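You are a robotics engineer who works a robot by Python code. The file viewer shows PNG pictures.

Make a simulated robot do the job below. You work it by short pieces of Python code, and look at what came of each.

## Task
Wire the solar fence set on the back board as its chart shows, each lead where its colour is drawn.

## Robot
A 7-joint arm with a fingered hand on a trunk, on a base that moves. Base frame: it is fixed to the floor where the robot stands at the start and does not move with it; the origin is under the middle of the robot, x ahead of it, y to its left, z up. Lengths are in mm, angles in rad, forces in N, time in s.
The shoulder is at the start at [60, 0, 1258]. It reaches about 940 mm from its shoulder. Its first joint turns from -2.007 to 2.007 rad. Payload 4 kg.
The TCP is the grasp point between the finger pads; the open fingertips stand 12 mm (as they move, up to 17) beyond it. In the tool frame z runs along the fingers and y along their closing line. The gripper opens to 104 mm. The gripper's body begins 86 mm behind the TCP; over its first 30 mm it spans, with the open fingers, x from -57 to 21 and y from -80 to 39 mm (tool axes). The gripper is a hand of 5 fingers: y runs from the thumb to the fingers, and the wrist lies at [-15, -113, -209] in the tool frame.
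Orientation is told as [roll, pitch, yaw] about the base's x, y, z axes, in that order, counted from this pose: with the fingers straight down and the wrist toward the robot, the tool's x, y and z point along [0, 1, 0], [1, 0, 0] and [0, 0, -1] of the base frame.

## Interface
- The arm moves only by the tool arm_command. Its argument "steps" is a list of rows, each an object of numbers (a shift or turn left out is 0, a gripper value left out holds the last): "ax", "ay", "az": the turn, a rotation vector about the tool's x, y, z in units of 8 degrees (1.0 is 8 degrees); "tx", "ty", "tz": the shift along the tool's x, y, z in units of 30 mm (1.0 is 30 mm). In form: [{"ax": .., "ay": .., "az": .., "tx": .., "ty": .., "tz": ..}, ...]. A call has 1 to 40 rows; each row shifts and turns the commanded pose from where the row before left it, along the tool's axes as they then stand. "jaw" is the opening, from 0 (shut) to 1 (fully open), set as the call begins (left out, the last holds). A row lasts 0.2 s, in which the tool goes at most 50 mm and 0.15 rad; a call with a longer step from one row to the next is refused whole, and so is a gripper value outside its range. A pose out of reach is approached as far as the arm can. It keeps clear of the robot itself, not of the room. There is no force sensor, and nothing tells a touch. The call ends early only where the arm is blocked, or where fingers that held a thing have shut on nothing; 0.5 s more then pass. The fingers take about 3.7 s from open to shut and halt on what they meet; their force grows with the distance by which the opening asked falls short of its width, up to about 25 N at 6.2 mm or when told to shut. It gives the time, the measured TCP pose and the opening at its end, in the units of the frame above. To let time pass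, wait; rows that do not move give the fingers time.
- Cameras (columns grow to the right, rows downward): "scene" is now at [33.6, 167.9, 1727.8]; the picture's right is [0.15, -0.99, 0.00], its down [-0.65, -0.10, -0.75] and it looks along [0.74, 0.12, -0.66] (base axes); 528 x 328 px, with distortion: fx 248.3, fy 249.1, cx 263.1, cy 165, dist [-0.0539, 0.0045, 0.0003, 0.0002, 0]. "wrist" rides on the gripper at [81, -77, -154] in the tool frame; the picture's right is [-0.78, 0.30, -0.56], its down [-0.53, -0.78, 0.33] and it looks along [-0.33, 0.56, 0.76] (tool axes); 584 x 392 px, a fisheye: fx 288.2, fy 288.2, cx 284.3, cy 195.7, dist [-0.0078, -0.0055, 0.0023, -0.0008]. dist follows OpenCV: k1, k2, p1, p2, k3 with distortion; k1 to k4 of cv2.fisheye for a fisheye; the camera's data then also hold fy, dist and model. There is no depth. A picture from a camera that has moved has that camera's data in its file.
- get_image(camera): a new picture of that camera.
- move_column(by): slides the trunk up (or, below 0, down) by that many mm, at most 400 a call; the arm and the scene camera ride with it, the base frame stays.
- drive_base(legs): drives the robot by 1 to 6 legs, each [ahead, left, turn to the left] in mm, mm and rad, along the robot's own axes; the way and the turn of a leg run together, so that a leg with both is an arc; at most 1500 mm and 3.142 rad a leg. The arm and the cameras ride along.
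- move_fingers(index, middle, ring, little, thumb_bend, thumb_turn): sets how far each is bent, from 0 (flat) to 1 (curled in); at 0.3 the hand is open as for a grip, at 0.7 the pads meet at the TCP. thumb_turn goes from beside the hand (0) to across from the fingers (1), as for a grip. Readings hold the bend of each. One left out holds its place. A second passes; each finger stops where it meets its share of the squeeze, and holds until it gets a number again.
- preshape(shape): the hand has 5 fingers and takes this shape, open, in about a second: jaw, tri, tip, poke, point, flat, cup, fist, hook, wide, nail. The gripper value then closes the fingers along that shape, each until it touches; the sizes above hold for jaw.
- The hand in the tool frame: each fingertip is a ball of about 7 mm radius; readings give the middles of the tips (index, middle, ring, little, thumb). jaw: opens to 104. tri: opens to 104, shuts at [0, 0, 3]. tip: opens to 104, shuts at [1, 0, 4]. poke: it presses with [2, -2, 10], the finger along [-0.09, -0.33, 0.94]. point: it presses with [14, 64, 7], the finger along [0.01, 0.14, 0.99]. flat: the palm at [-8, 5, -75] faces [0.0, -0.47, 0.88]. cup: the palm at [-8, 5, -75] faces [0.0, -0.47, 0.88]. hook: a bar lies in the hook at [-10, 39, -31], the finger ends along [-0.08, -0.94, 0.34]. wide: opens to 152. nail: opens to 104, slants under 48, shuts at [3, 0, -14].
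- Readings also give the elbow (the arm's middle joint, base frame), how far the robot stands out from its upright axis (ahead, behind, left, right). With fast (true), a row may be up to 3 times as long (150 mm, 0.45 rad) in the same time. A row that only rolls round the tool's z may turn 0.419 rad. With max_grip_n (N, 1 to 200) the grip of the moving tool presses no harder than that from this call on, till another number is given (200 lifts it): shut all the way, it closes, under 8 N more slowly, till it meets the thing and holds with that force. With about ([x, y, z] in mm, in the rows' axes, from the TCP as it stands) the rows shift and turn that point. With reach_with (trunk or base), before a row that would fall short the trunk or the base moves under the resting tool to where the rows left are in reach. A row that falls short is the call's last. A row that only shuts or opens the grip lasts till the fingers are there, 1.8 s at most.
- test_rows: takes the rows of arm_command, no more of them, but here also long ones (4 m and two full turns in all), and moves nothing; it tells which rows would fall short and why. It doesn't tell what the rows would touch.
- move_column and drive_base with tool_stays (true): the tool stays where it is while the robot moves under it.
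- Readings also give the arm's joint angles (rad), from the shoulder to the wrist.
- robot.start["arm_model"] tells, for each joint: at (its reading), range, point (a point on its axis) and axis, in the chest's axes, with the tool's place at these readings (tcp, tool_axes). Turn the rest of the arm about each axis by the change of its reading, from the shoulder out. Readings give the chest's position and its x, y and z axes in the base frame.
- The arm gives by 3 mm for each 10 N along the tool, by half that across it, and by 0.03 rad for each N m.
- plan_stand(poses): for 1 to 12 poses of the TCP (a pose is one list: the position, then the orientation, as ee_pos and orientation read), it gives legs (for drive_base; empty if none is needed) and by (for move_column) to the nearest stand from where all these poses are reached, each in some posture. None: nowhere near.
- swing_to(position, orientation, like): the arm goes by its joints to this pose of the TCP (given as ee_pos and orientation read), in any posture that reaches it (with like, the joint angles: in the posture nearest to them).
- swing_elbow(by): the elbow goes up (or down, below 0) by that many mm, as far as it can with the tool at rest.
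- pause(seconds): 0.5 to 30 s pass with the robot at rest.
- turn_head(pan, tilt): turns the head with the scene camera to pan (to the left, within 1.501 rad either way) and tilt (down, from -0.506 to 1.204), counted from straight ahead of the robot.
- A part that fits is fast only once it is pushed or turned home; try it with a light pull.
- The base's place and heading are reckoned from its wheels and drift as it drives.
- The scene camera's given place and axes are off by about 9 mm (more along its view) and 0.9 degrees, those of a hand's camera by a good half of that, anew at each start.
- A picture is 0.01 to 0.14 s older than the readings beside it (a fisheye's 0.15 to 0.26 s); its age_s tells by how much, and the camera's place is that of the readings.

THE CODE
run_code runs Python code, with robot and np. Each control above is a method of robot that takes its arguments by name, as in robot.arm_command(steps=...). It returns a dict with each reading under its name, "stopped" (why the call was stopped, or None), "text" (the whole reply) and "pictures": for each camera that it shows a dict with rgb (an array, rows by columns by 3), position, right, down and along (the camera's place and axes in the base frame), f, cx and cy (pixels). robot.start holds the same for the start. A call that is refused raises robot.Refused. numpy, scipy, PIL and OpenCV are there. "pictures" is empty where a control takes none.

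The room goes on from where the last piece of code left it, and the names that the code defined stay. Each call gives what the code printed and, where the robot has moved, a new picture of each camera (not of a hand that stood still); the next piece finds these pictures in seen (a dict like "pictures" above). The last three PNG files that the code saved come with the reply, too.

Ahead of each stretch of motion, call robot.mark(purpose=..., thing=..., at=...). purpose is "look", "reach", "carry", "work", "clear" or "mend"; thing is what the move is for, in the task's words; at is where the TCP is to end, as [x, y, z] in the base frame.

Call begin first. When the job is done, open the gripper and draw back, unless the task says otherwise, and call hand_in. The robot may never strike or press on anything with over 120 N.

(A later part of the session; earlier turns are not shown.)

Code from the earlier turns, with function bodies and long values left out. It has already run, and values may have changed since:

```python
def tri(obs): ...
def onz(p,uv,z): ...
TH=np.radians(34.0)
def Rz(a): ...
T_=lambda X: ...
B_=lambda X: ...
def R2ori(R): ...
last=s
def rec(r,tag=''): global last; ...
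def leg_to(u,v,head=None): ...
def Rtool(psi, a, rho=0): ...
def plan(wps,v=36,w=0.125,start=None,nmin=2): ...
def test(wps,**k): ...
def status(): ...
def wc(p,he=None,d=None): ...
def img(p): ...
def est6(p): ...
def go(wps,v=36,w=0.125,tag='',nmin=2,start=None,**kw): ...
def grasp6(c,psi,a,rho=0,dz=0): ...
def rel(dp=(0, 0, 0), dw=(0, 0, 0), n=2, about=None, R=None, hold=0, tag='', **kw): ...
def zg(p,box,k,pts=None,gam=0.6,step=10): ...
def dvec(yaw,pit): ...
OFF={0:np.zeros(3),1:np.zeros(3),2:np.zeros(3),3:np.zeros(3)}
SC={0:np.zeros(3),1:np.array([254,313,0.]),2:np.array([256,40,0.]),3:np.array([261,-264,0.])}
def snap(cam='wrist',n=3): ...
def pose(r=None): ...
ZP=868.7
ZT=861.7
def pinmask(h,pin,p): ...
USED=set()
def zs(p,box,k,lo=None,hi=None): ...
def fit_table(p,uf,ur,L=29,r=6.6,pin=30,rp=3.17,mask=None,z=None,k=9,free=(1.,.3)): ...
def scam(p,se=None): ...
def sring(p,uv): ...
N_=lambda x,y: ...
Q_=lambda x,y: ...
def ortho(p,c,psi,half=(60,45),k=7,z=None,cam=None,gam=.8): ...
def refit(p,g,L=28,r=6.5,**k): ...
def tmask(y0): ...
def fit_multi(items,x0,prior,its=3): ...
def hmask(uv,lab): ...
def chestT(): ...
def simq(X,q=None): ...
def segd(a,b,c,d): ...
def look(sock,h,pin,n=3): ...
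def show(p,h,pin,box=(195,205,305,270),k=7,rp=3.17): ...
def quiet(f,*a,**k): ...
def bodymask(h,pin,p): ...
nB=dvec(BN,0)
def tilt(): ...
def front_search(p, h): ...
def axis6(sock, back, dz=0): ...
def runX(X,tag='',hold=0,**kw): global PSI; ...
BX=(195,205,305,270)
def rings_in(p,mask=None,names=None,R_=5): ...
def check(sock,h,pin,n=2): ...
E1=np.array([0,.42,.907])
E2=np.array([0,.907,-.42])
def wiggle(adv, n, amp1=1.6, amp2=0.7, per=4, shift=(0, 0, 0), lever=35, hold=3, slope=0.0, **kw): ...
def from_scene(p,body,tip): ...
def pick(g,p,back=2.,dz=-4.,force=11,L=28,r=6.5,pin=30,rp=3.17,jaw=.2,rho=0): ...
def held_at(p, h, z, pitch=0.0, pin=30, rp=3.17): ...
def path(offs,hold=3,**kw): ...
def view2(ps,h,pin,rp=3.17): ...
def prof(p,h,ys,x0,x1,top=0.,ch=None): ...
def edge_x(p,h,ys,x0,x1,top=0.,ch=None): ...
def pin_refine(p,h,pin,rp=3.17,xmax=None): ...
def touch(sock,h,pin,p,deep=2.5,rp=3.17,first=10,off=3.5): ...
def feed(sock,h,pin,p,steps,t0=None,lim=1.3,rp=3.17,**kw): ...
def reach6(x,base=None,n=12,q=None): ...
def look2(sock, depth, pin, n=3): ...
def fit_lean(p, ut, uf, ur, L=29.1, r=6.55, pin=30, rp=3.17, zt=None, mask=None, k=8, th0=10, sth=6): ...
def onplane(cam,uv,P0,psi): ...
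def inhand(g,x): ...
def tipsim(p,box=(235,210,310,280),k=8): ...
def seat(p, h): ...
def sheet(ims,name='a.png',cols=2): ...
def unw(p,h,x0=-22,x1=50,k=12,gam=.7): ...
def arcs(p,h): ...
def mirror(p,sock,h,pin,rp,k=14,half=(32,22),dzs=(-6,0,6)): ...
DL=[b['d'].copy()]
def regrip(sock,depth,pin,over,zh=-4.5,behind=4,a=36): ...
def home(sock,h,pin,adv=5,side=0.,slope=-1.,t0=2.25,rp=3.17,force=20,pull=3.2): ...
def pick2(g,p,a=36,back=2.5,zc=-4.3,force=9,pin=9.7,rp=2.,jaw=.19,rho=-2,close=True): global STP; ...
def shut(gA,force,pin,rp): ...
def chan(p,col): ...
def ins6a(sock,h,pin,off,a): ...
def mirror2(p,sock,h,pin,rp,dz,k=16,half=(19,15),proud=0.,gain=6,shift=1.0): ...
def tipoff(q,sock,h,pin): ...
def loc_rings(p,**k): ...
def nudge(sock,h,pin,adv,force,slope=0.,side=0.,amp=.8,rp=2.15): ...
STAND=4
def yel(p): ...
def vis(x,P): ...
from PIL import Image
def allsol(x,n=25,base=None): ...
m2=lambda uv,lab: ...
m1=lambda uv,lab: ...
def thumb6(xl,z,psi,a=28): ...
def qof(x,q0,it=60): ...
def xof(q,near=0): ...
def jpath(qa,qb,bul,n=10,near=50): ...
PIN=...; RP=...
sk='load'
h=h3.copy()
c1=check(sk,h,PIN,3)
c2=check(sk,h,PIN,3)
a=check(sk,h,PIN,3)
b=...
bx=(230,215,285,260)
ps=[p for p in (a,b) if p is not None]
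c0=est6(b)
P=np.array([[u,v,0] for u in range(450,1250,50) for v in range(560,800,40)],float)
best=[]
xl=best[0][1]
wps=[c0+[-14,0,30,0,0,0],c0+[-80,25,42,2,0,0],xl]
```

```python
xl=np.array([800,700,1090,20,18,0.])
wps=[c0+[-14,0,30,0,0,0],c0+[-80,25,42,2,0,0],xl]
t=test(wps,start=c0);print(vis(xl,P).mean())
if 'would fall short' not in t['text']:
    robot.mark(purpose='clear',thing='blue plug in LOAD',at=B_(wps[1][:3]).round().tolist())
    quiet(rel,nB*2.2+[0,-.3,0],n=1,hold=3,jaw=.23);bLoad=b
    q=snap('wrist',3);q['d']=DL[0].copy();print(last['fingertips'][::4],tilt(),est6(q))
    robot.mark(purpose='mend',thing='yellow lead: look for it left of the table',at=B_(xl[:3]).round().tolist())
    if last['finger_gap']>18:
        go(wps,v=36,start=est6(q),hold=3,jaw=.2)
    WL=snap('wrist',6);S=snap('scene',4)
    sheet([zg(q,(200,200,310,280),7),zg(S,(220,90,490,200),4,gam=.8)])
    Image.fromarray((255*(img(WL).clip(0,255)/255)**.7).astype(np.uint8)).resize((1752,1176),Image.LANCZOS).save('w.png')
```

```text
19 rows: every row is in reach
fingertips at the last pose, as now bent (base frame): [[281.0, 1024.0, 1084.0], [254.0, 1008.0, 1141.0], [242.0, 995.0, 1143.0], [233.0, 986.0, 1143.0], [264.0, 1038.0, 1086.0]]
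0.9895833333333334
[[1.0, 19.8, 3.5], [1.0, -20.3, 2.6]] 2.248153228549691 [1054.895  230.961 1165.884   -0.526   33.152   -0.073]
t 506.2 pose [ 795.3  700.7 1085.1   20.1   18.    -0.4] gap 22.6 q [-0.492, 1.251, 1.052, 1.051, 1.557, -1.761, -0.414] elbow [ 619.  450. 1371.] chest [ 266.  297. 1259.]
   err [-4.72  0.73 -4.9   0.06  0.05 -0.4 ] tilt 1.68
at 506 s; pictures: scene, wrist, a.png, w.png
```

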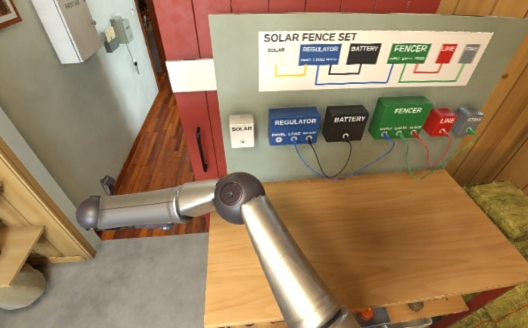

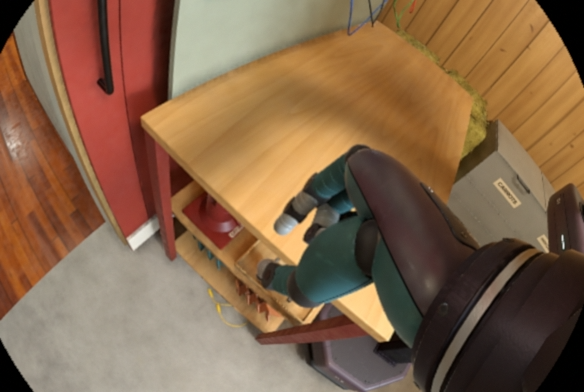

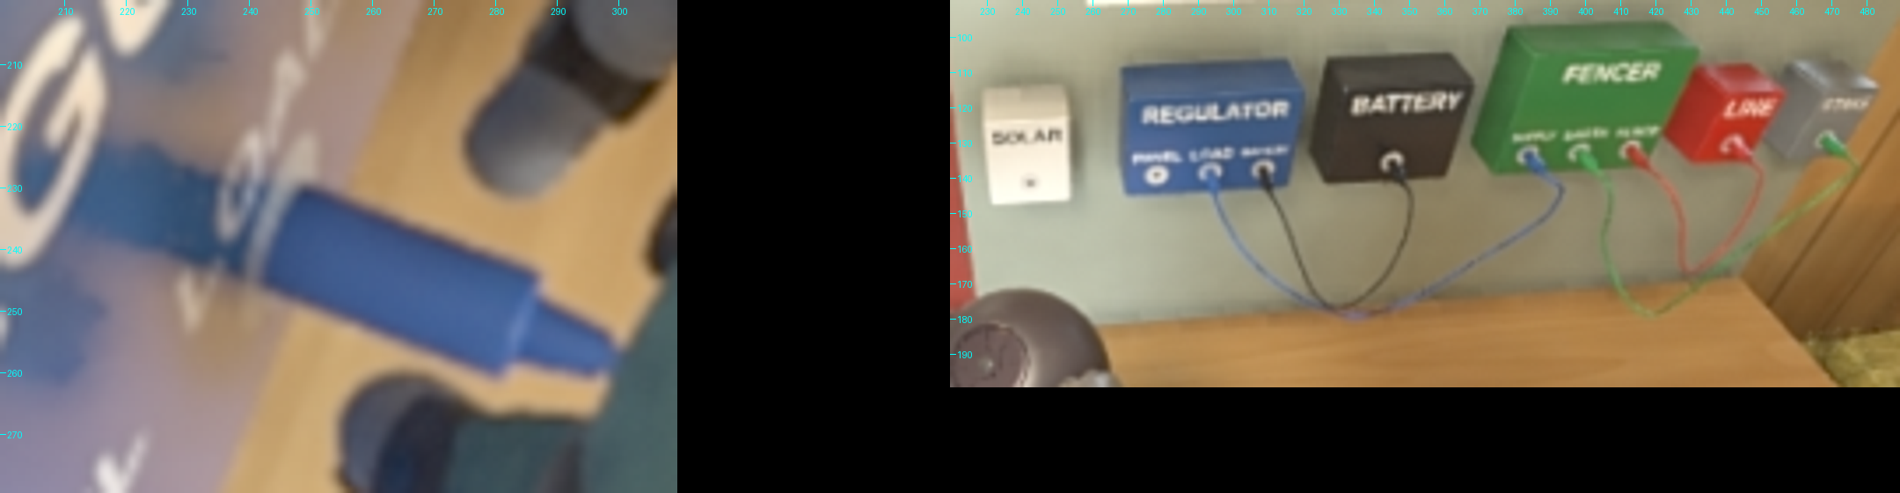

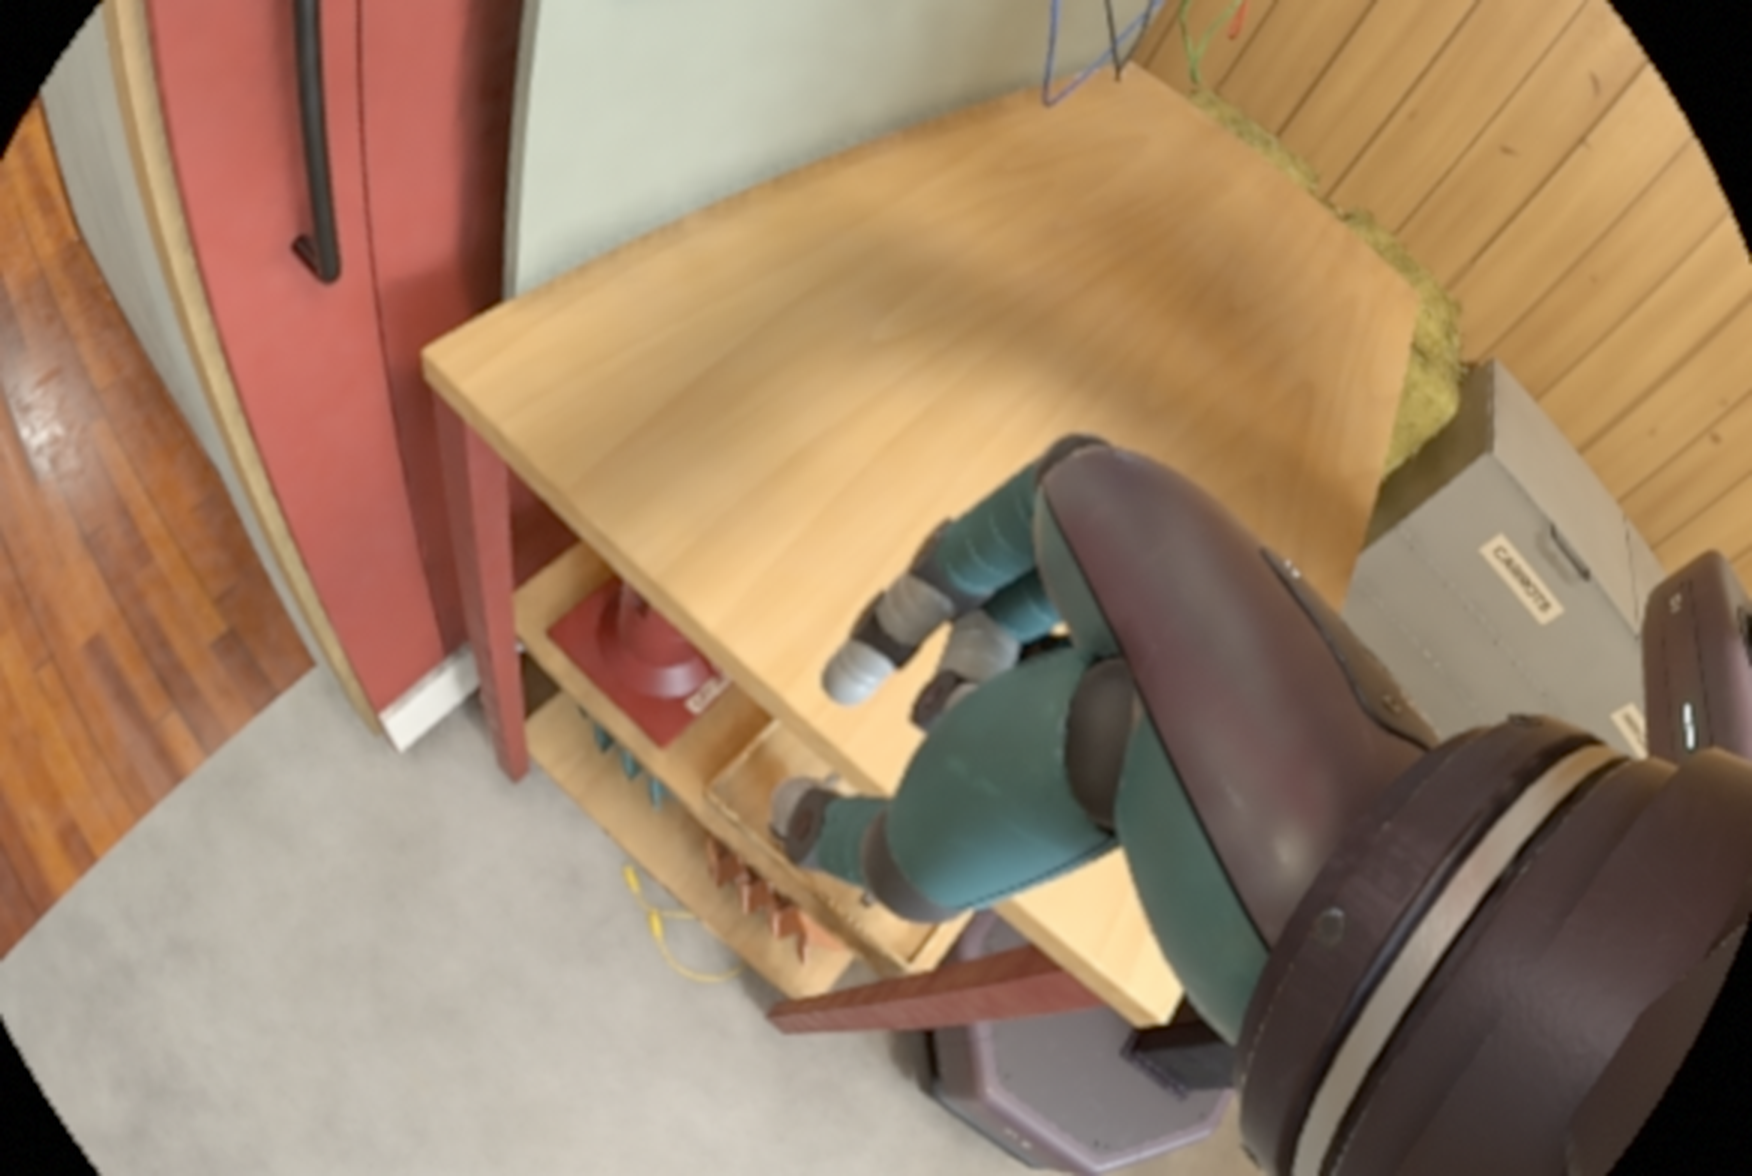

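```python
c=wc(WL);print(c['position'])
sheet([zg(WL,(195,275,275,350),12,gam=.9),zg(WL,(135,170,335,370),5,gam=.8)])
for nme,uv in dict(p1=(210.3,293),p2=(218.3,307.5),legF=(257,341),legB=(171,259),door=(133,250),loop=(238,326),base=(308,363)).items(): print(nme,onz(c,np.array(uv,float),5).round())
print(onz(c,np.array([141.,117]),ZT),onz(c,np.array([387.,340]),ZT))
print(robot.start['arm_model'])
```

```text
[ 793.053  787.208 1263.696]
p1 [884. 565.   5.]
p2 [815. 589.   5.]
legF [594. 590.   5.]
legB [1113.  580.    5.]
door [1263.  682.    5.]
loop [699. 593.   5.]
base [347. 526.   5.]
[1140.729  590.696  861.7  ] [554.629 595.45  861.7  ]
{'at': [-0.70843, -0.09791, -0.93427, 1.2699, 0.07295, 1.30149, -0.24696], 'range': [[-1.95477, 1.95477], [-0.31416, 2.70526], [-2.56563, 2.56563], [0.03491, 2.6529], [-2.86234, 2.86234], [-2.00713, 2.00713], [-3.00197, 3.00197]], 'point': [[59.2, -0.4, -99.8], [59.2, -0.4, 0.2], [51.3, -7.2, 104.6], [33.0, -22.8, 348.5], [134.5, -49.1, 387.7], [350.3, -105.0, 471.3], [392.4, -104.9, 415.4]], 'axis': [[0.0007, 0.0004, -1.0], [-0.6507, 0.7594, -0.0002], [-0.0749, -0.0639, 0.9951], [0.221, 0.9721, 0.0791], [0.9065, -0.2347, 0.3509], [0.1942, 0.9699, 0.1469], [0.6025, 0.0002, -0.7981]], 'slides': [False, False, False, False, False, False, False], 'tcp': [463.9, -90.0, 262.1], 'tool_axes': [[-0.0009, 1.0, -0.0004], [1.0, 0.0009, 0.0009], [0.0009, -0.0004, -1.0]]}
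at 506 s; pictures: a.png
```

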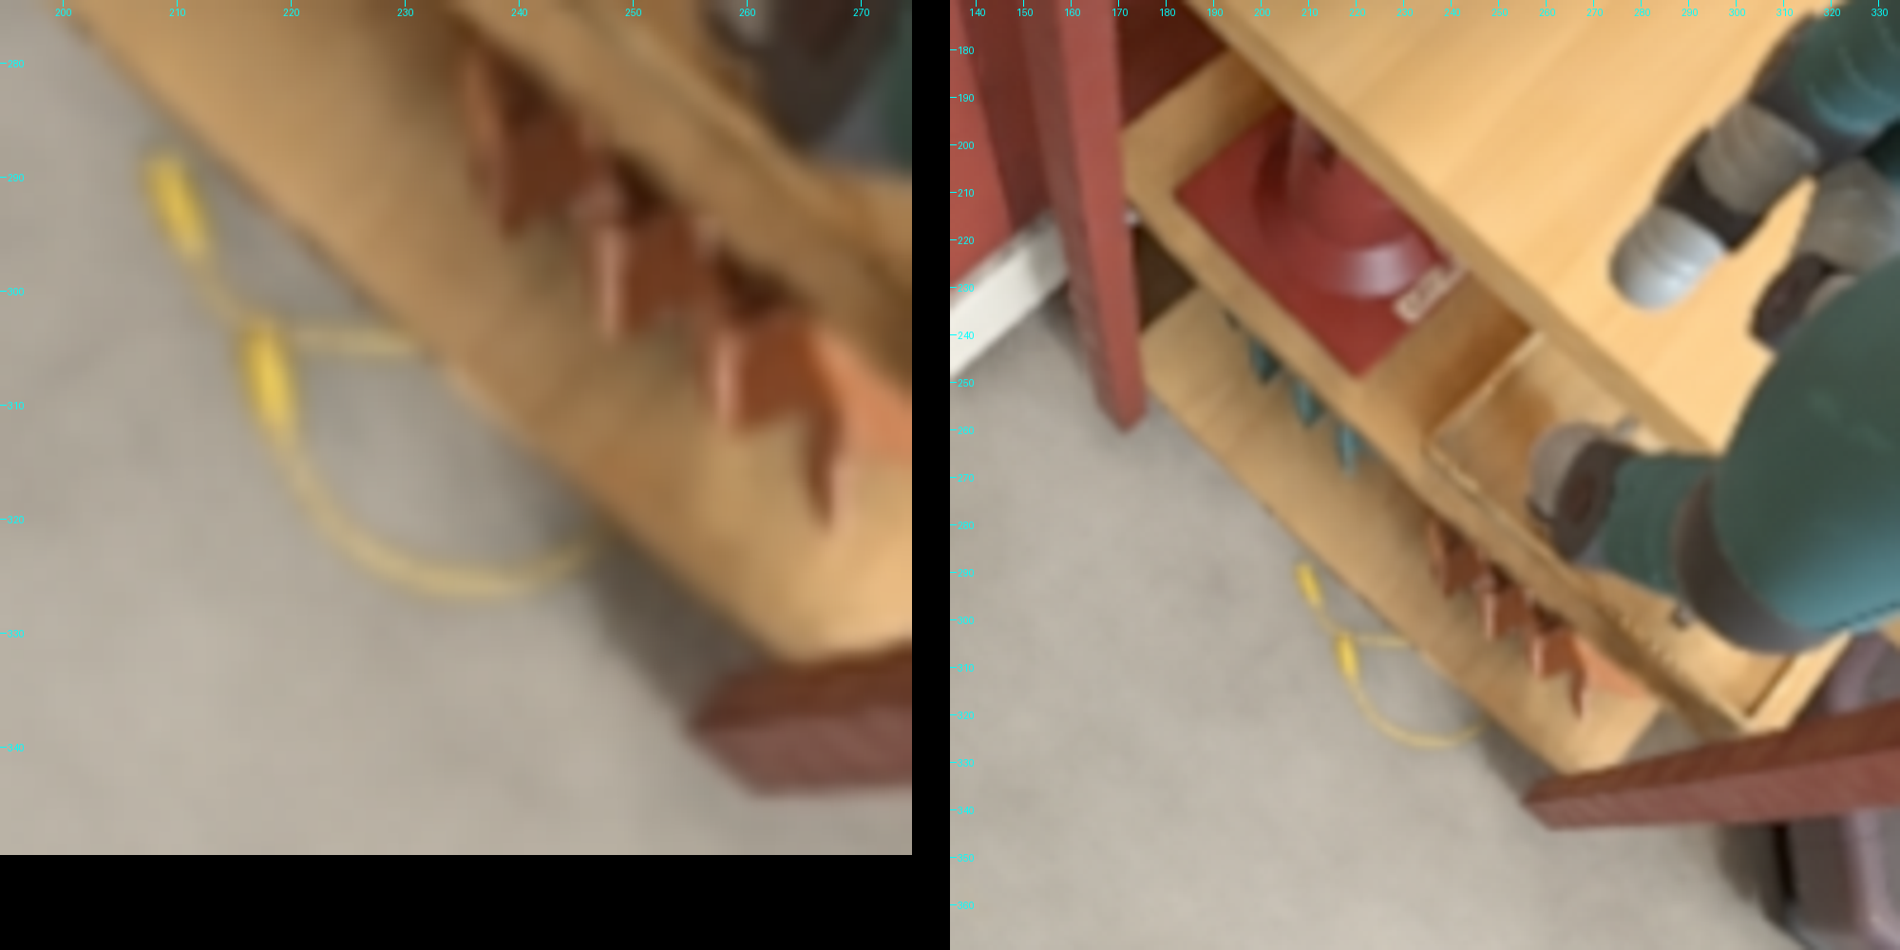

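```python
f_=onz(c,np.array([217.2,303.]),6.5);r_=onz(c,np.array([219.,313.]),6.5);print(f_,r_,np.degrees(np.arctan2(*(f_-r_)[[1,0]])))
f1=onz(c,np.array([208.6,288.5]),6.5);r1=onz(c,np.array([211.6,297.]),6.5);print(f1,r1,np.degrees(np.arctan2(*(f1-r1)[[1,0]])))
# shelf edges for candidate heights
for z in (60,100,140,180): print('low shelf',z,onz(c,np.array([200.,277]),z).round(),onz(c,np.array([262.,331]),z).round())
for z in (380,420,460,500): print('up shelf',z,onz(c,np.array([172.,212]),z).round(),onz(c,np.array([296.,324]),z).round())
y2=np.r_[818,588,6.85,-25,0]
x=grasp6(y2[:3],-25,30)
for base in ([265,900,560],[265,900,660],[300,950,600]):
    print(base);allsol(x,n=12,base=base)
Rb=Rz(TH)@Rtool(*x[3:])
print(robot.plan_stand(poses=[list(map(float,B_(x[:3])))+list(map(float,R2ori(Rb)))])['text'])
```

```text
[832.077 577.516   6.5  ] [797.135 605.363   6.5  ] -38.55364646233517
[902.299 555.793   6.5  ] [867.348 574.686   6.5  ] -28.39265158295147
low shelf 60 [957. 555.  60.] [614. 551.  60.]
low shelf 100 [952. 563. 100.] [620. 559. 100.]
low shelf 140 [946. 571. 140.] [626. 567. 140.]
low shelf 180 [941. 578. 180.] [632. 575. 180.]
up shelf 380 [1135.  529.  380.] [591. 526. 380.]
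up shelf 420 [1119.  541.  420.] [600. 537. 420.]
up shelf 460 [1104.  553.  460.] [609. 549. 460.]
up shelf 500 [1088.  564.  500.] [618. 561. 500.]
[265, 900, 560]
   [ 0.16  1.73 -0.27  1.11 -1.43  0.51 -2.84] margin 0.17 elbow [665. 843. 506.]
   [-0.31  2.11 -1.12  1.11  0.99  0.34  1.95] margin 0.6 elbow [610. 991. 380.]
   [-0.37  2.23 -1.3   1.11 -1.82 -0.46 -1.32] margin 0.48 elbow [583. 998. 346.]
   [ 0.5   1.72  0.22  1.11  1.21 -0.84  0.25] margin 0.99 elbow [628. 733. 509.]
[265, 900, 660]
   [-0.12  2.35 -1.34  0.65  0.73  0.47  2.46] margin 0.35 elbow [571. 928. 413.]
   [ 0.51  2.07  0.36  0.65  1.14 -0.83  0.08] margin 0.62 elbow [592. 749. 492.]
   [-0.13  2.44 -1.61  0.65 -2.04 -0.54 -0.8 ] margin 0.26 elbow [547. 928. 392.]
[300, 950, 600]
   [ 0.57  1.82  0.15  1.01  1.13 -0.74  0.29] margin 0.89 elbow [644. 765. 514.]
   [ 0.21  1.87 -0.41  1.01 -1.45  0.4  -2.75] margin 0.25 elbow [686. 877. 498.]
   [-0.21  2.3  -1.29  1.01 -1.82 -0.35 -1.35] margin 0.41 elbow [ 615. 1003.  367.]
   [-0.17  2.2  -1.14  1.01  1.01  0.25  1.93] margin 0.5 elbow [638. 995. 393.]
legs: [[0.0, 225.0, 0.0]]
by: -800.0
at 506 s; pictures: scene, wrist
```

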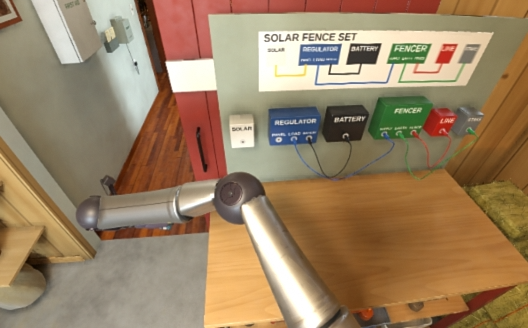

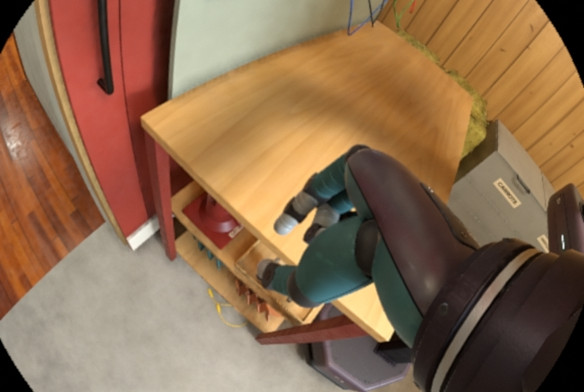

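```python
robot.mark(purpose='mend',thing='yellow lead on the floor',at=B_(x[:3]).round().tolist())
leg=leg_to(280,980,head=last['robot x, y, heading'][2]);print(leg)
r=rec(robot.drive_base(legs=[leg],tool_stays=True));status();print(r['robot x, y, heading'],r['stands out'])
def newstand():
    global STAND
    cp,_=chestT();yaw=OFF[STAND][2];STAND+=1;SC[STAND]=np.r_[T_(last['chest position'])[:2],0];OFF[STAND]=np.r_[cp[:2]-SC[STAND][:2],yaw];print('OFF',OFF[STAND])
newstand()
```

```text
[10.67113742429189, 684.7698823427689, 0.0]
t 520.6 pose [ 800.9  703.2 1086.1   20.2   18.    -0.1] gap 22.6 q [1.3, 0.857, 1.04, 1.932, 1.271, -0.78, -0.967] elbow [ 415.  727. 1488.] chest [ 287.  982. 1257.]
[-312.8, 976.8, 0.586] [539.0, 276.0, 276.0, 332.0]
OFF [-6.875 -5.11   6.74 ]
at 521 s; pictures: scene, wrist
```

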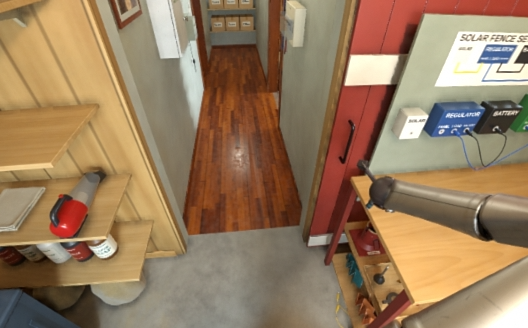

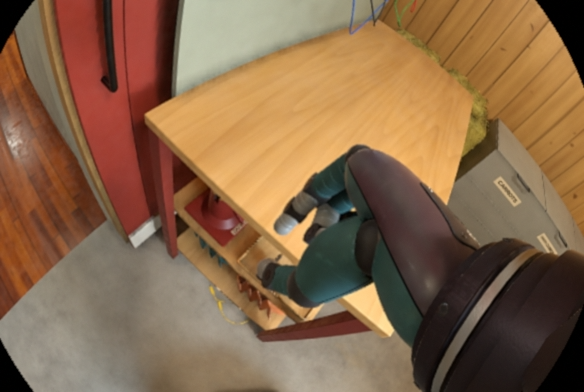

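```python
W=snap('wrist',3)
c=wc(W);print(onz(c,np.array([145.,113.5]),ZT))
x0=est6(W);xu=np.array([815,715,1050,-35,28,0.])
t=test([xu],start=x0)
go([xu],start=x0,hold=1,jaw=.2)
rec(robot.turn_head(pan=-0.75,tilt=0.9))
S=snap('scene',4);W=snap('wrist',3)
Image.fromarray(img(S).clip(0,255).astype(np.uint8)).resize((1584,984),Image.LANCZOS).save('s.png')
```

```text
[1147.33   585.086  861.7  ]
10 rows: every row is in reach
fingertips at the last pose, as now bent (base frame): [[280.0, 1037.0, 1046.0], [249.0, 1059.0, 1087.0], [230.0, 1062.0, 1086.0], [217.0, 1063.0, 1087.0], [280.0, 1073.0, 1047.0]]
t 523.7 pose [ 814.8  716.1 1049.9  -34.9   28.2    0.1] gap 22.6 q [0.881, 1.051, 0.932, 1.709, 1.443, -1.45, -0.061] elbow [ 540.  747. 1430.] chest [ 287.  982. 1257.]
   err [-0.25  1.12 -0.1   0.11  0.25  0.06] tilt 1.52
at 525 s; pictures: scene, wrist, s.png
```

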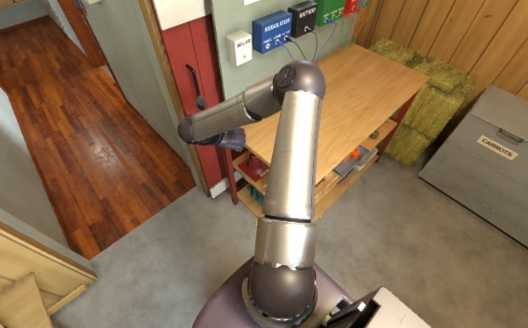

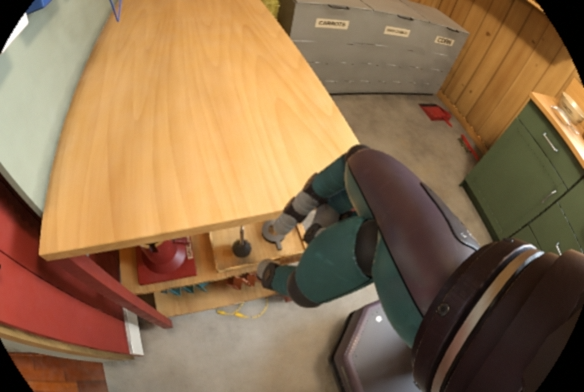

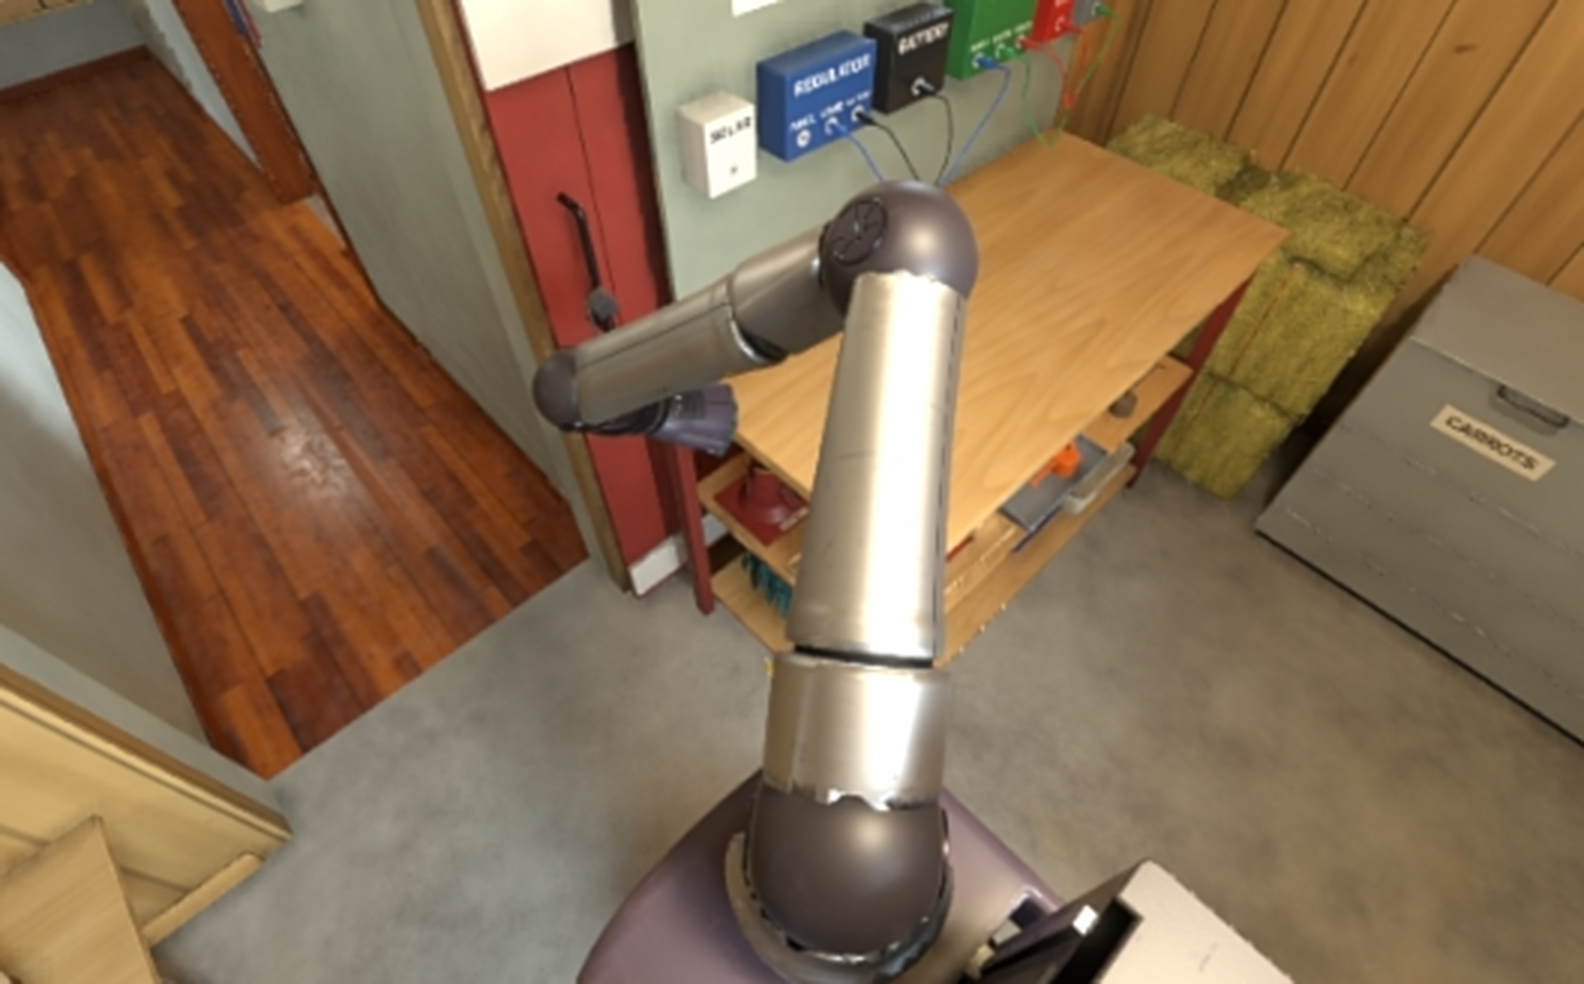

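```python
r=rec(robot.swing_elbow(by=90));status()
if T_(last['elbow'])[1]>780:
    r=rec(robot.move_column(by=-400));status()
    W=snap('wrist',4);S=snap('scene',3)
    Image.fromarray((255*(img(W).clip(0,255)/255)**.8).astype(np.uint8)).resize((1752,1176),Image.LANCZOS).save('w.png')
```

```text
t 526.8 pose [ 815.1  717.2 1048.6  -34.9   28.2    0.1] gap 22.6 q [0.283, 0.785, 0.07, 1.709, 1.958, -0.913, -0.131] elbow [ 582.  911. 1505.] chest [ 289.  983. 1258.]
t 532.2 pose [815.4 715.7 651.1 -34.9  28.2   0.1] gap 22.6 q [0.274, 0.782, 0.061, 1.707, 1.969, -0.911, -0.141] elbow [ 581.  915. 1108.] chest [288. 984. 857.]
at 532 s; pictures: scene, wrist, w.png
```

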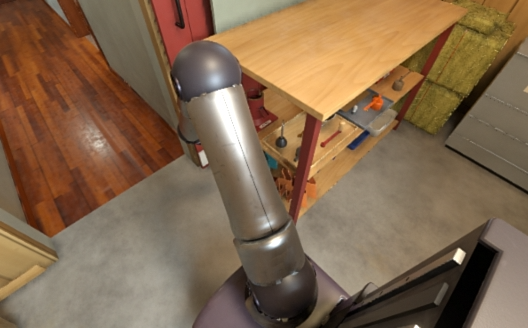

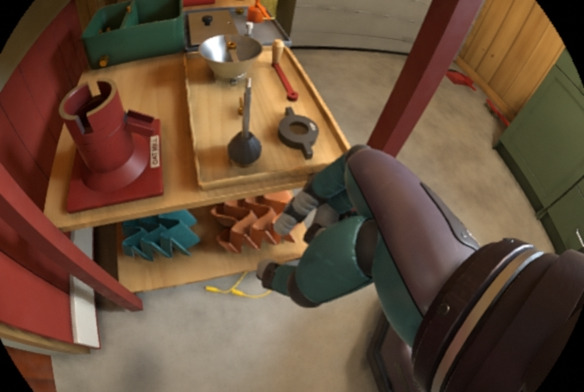

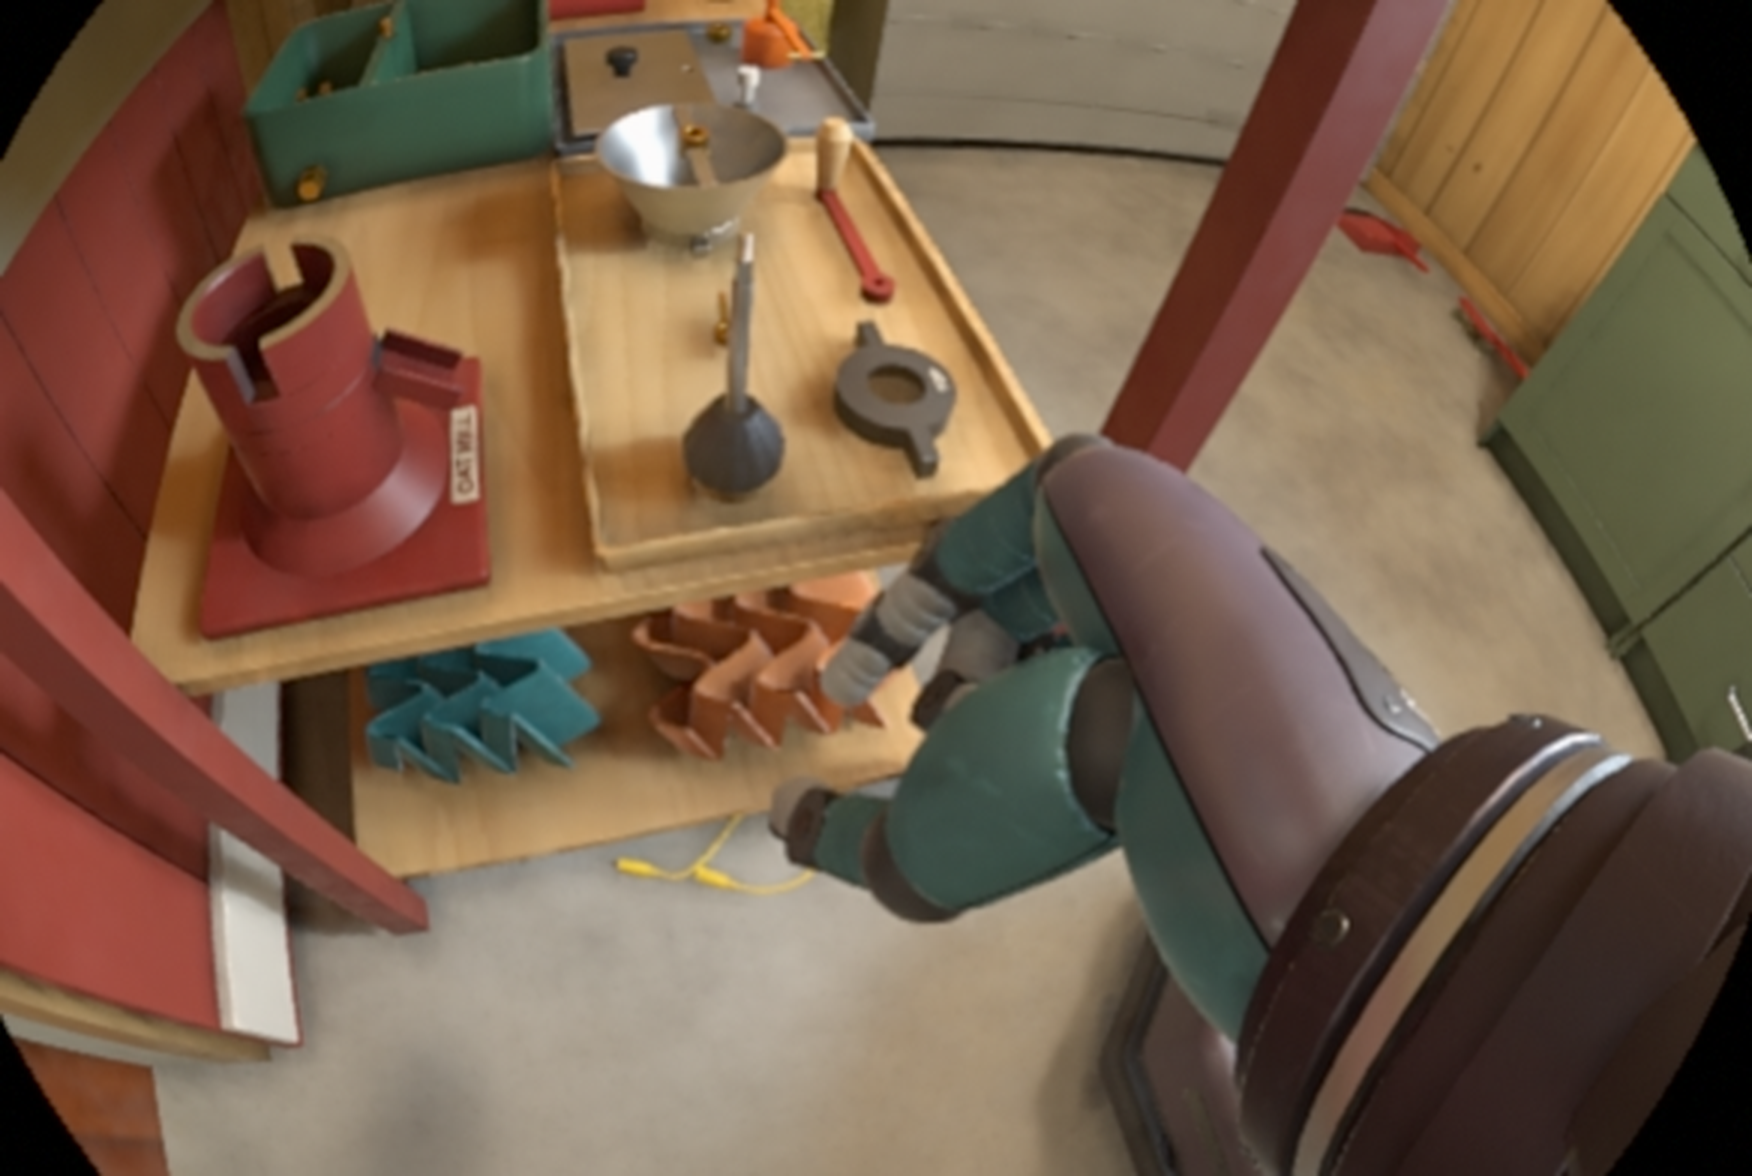

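```python
WF1=W
r=rec(robot.move_column(by=-340));status()
WF2=snap('wrist',3)
x0=est6(WF2);xm=np.array([815,660,120,-35,28,0.])
t=test([xm],start=x0);print(simq(plan([xm],start=x0)))
if 'would fall short' not in t['text']:
    go([xm],start=x0,hold=3)
WF3=snap('wrist',5)
Image.fromarray((255*(img(WF3).clip(0,255)/255)**.8).astype(np.uint8)).resize((1752,1176),Image.LANCZOS).save('w.png')
Image.fromarray((255*(img(WF2).clip(0,255)/255)**.8).astype(np.uint8)).resize((1752,1176),Image.LANCZOS).save('w2.png')
```

```text
t 536.8 pose [815.2 716.2 310.  -34.9  28.2   0.1] gap 22.6 q [0.272, 0.782, 0.059, 1.705, 1.97, -0.911, -0.143] elbow [584. 912. 765.] chest [287. 983. 517.]
8 rows: every row is in reach
fingertips at the last pose, as now bent (base frame): [[311.0, 990.0, 116.0], [280.0, 1012.0, 157.0], [262.0, 1015.0, 156.0], [249.0, 1016.0, 157.0], [311.0, 1026.0, 116.0]]
(array([ 0.299,  1.28 , -0.06 ,  1.445,  1.773, -0.716,  0.113]), array([339.789, 977.267, 517.405]), array([660.247, 878.365, 617.531]), array([788.716, 816.831, 297.808]))
t 539.7 pose [815.4 659.8 119.5 -35.   28.1  -0.1] gap 22.6 q [0.309, 1.281, -0.045, 1.443, 1.758, -0.728, 0.117] elbow [665. 879. 617.] chest [287. 983. 517.]
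   err [ 0.41 -0.16 -0.5  -0.    0.07 -0.11] tilt 1.83
at 540 s; pictures: scene, wrist, w.png, w2.png
```

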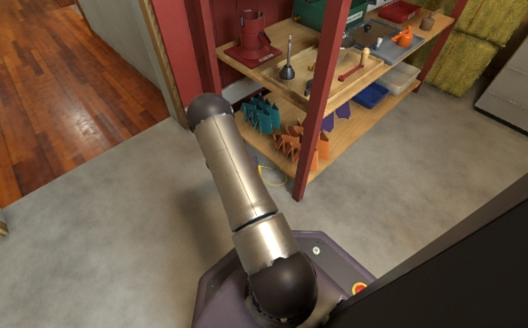

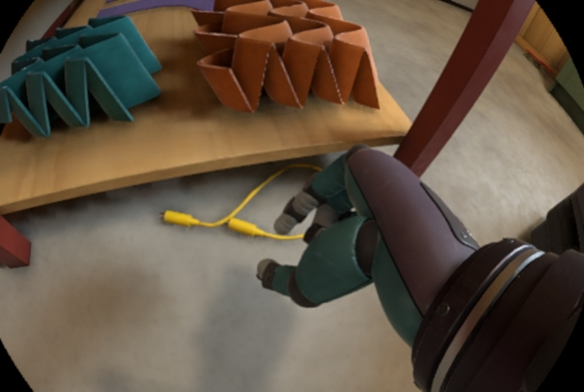

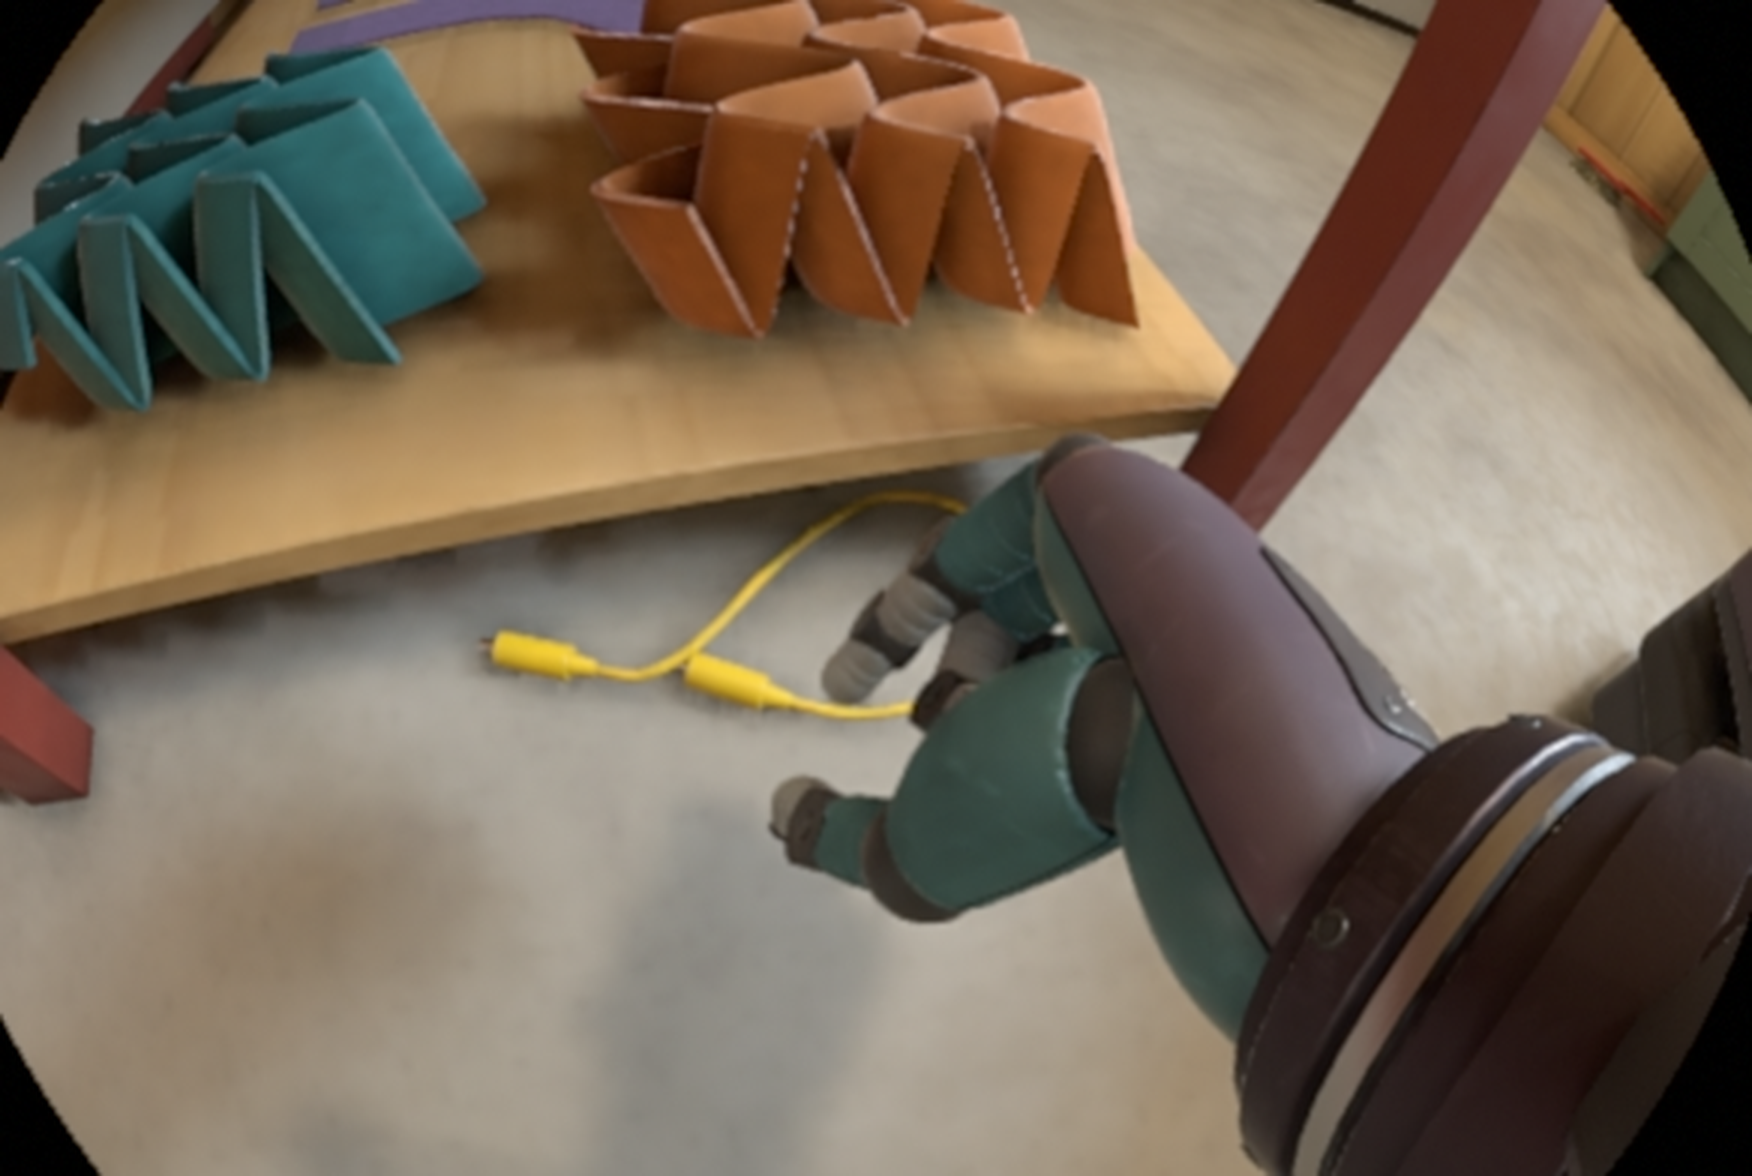

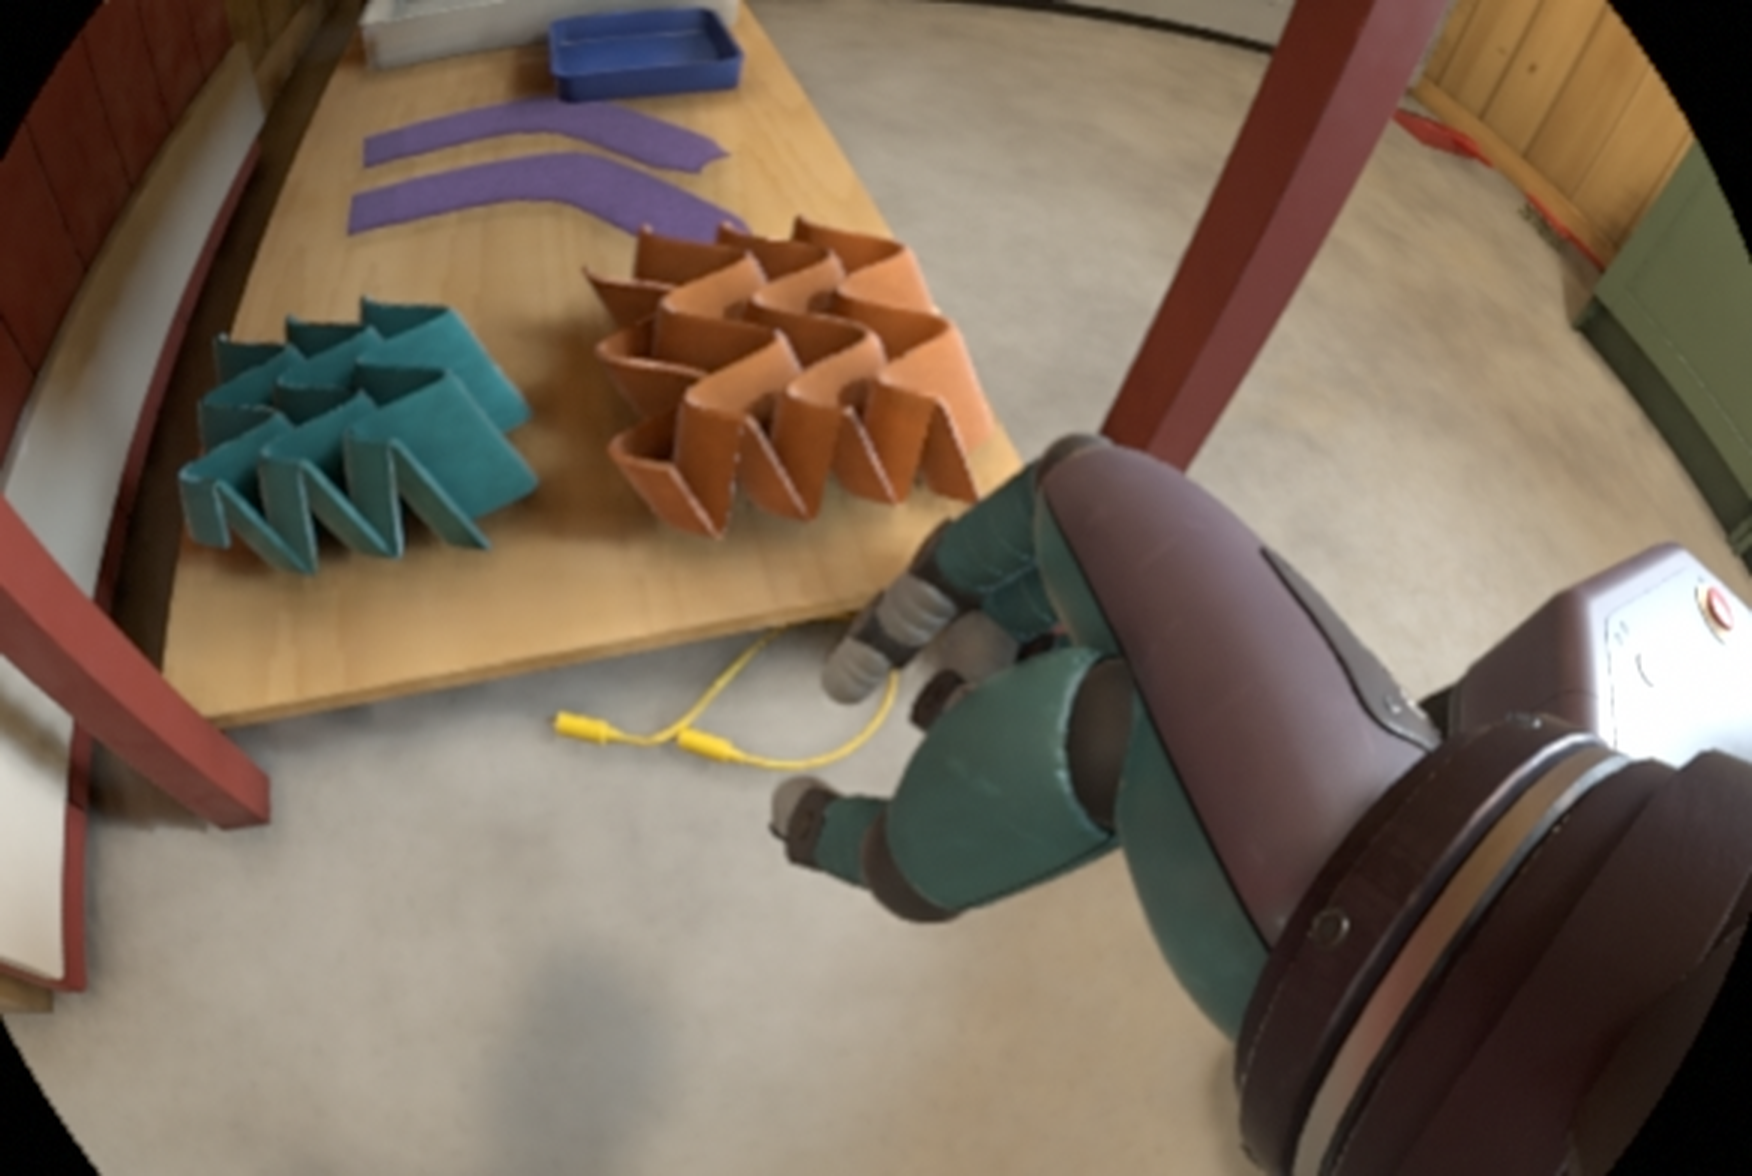

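```python
ZT0,ZP0=ZT,ZP;ZT,ZP=0.,7.;PIN,RP=9.5,2.15;COL='y'
c2_,c3_=wc(WF2),wc(WF3)
for z in (60,70,80,90,100): print(z,onz(c2_,np.array([540,665])/3-.3,z).round(),onz(c3_,np.array([540,502])/3-.3,z).round(),onz(c3_,np.array([900,440])/3-.3,z).round())
print(tri([(c2_,np.array([705,744])/3-.3),(c3_,np.array([728,681])/3-.3)]),tri([(c2_,np.array([720,537])/3-.3),(c3_,np.array([760,336])/3-.3)]))
g,i0=fit_table(WF3,(230,222),(255,231),L=29,r=6.55,pin=PIN,rp=RP,free=(1,.1))
gy1,i1=fit_table(WF3,(165,215),(190,220),L=29,r=6.55,pin=PIN,rp=RP,free=(1,.1))
sheet([i0,i1])
# outermost points of the index side (tool frame)
HP=np.array([[8,26,4],[10,40,-15],[14,52,-40],[20,48,-75],[24,39,-100],[-58,39,-86],[-58,50,-60],[-20,52,-45]],float)
for psi,a_,rho in ((g[3],28,-2),(g[3],31,0),(g[3],31,6)):
    x=grasp6(g[:3]-3*dvec(g[3],0),psi,a_,rho);print(psi,a_,rho,(x[:3]+HP@Rtool(*x[3:]).T)[:,1:].round().tolist())
```

```text
60 [906. 542.  60.] [878. 529.  60.] [740. 526.  60.]
70 [905. 547.  70.] [877. 537.  70.] [745. 534.  70.]
80 [903. 553.  80.] [876. 545.  80.] [750. 543.  80.]
90 [902. 559.  90.] [876. 554.  90.] [755. 551.  90.]
100 [901. 564. 100.] [875. 562. 100.] [760. 560. 100.]
(array([820.548, 587.006,   8.554]), [array([-0.3, -0.1]), array([0.5, 0.2])]) (array([793.963, 508.849, 105.341]), [array([-0.5, -0.1]), array([0.7, 0.2])])
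plug [821.18 585.36 -33.56  28.55   6.41] from [820.7 585.6 -34.8] rms 0.28 60
plug [892.04 558.9  -25.29  29.38   6.44] from [892.7 558.  -24. ] rms 0.12 61
-33.55583822690199 28 -2 [[561.0, 11.0], [554.0, 29.0], [550.0, 54.0], [560.0, 87.0], [573.0, 111.0], [608.0, 60.0], [591.0, 37.0], [567.0, 42.0]]
-33.55583822690199 31 0 [[561.0, 10.0], [554.0, 28.0], [549.0, 51.0], [560.0, 84.0], [573.0, 108.0], [608.0, 54.0], [591.0, 31.0], [567.0, 38.0]]
-33.55583822690199 31 6 [[561.0, 8.0], [553.0, 23.0], [546.0, 46.0], [553.0, 79.0], [564.0, 103.0], [604.0, 49.0], [589.0, 26.0], [565.0, 32.0]]
at 540 s; pictures: a.png
```

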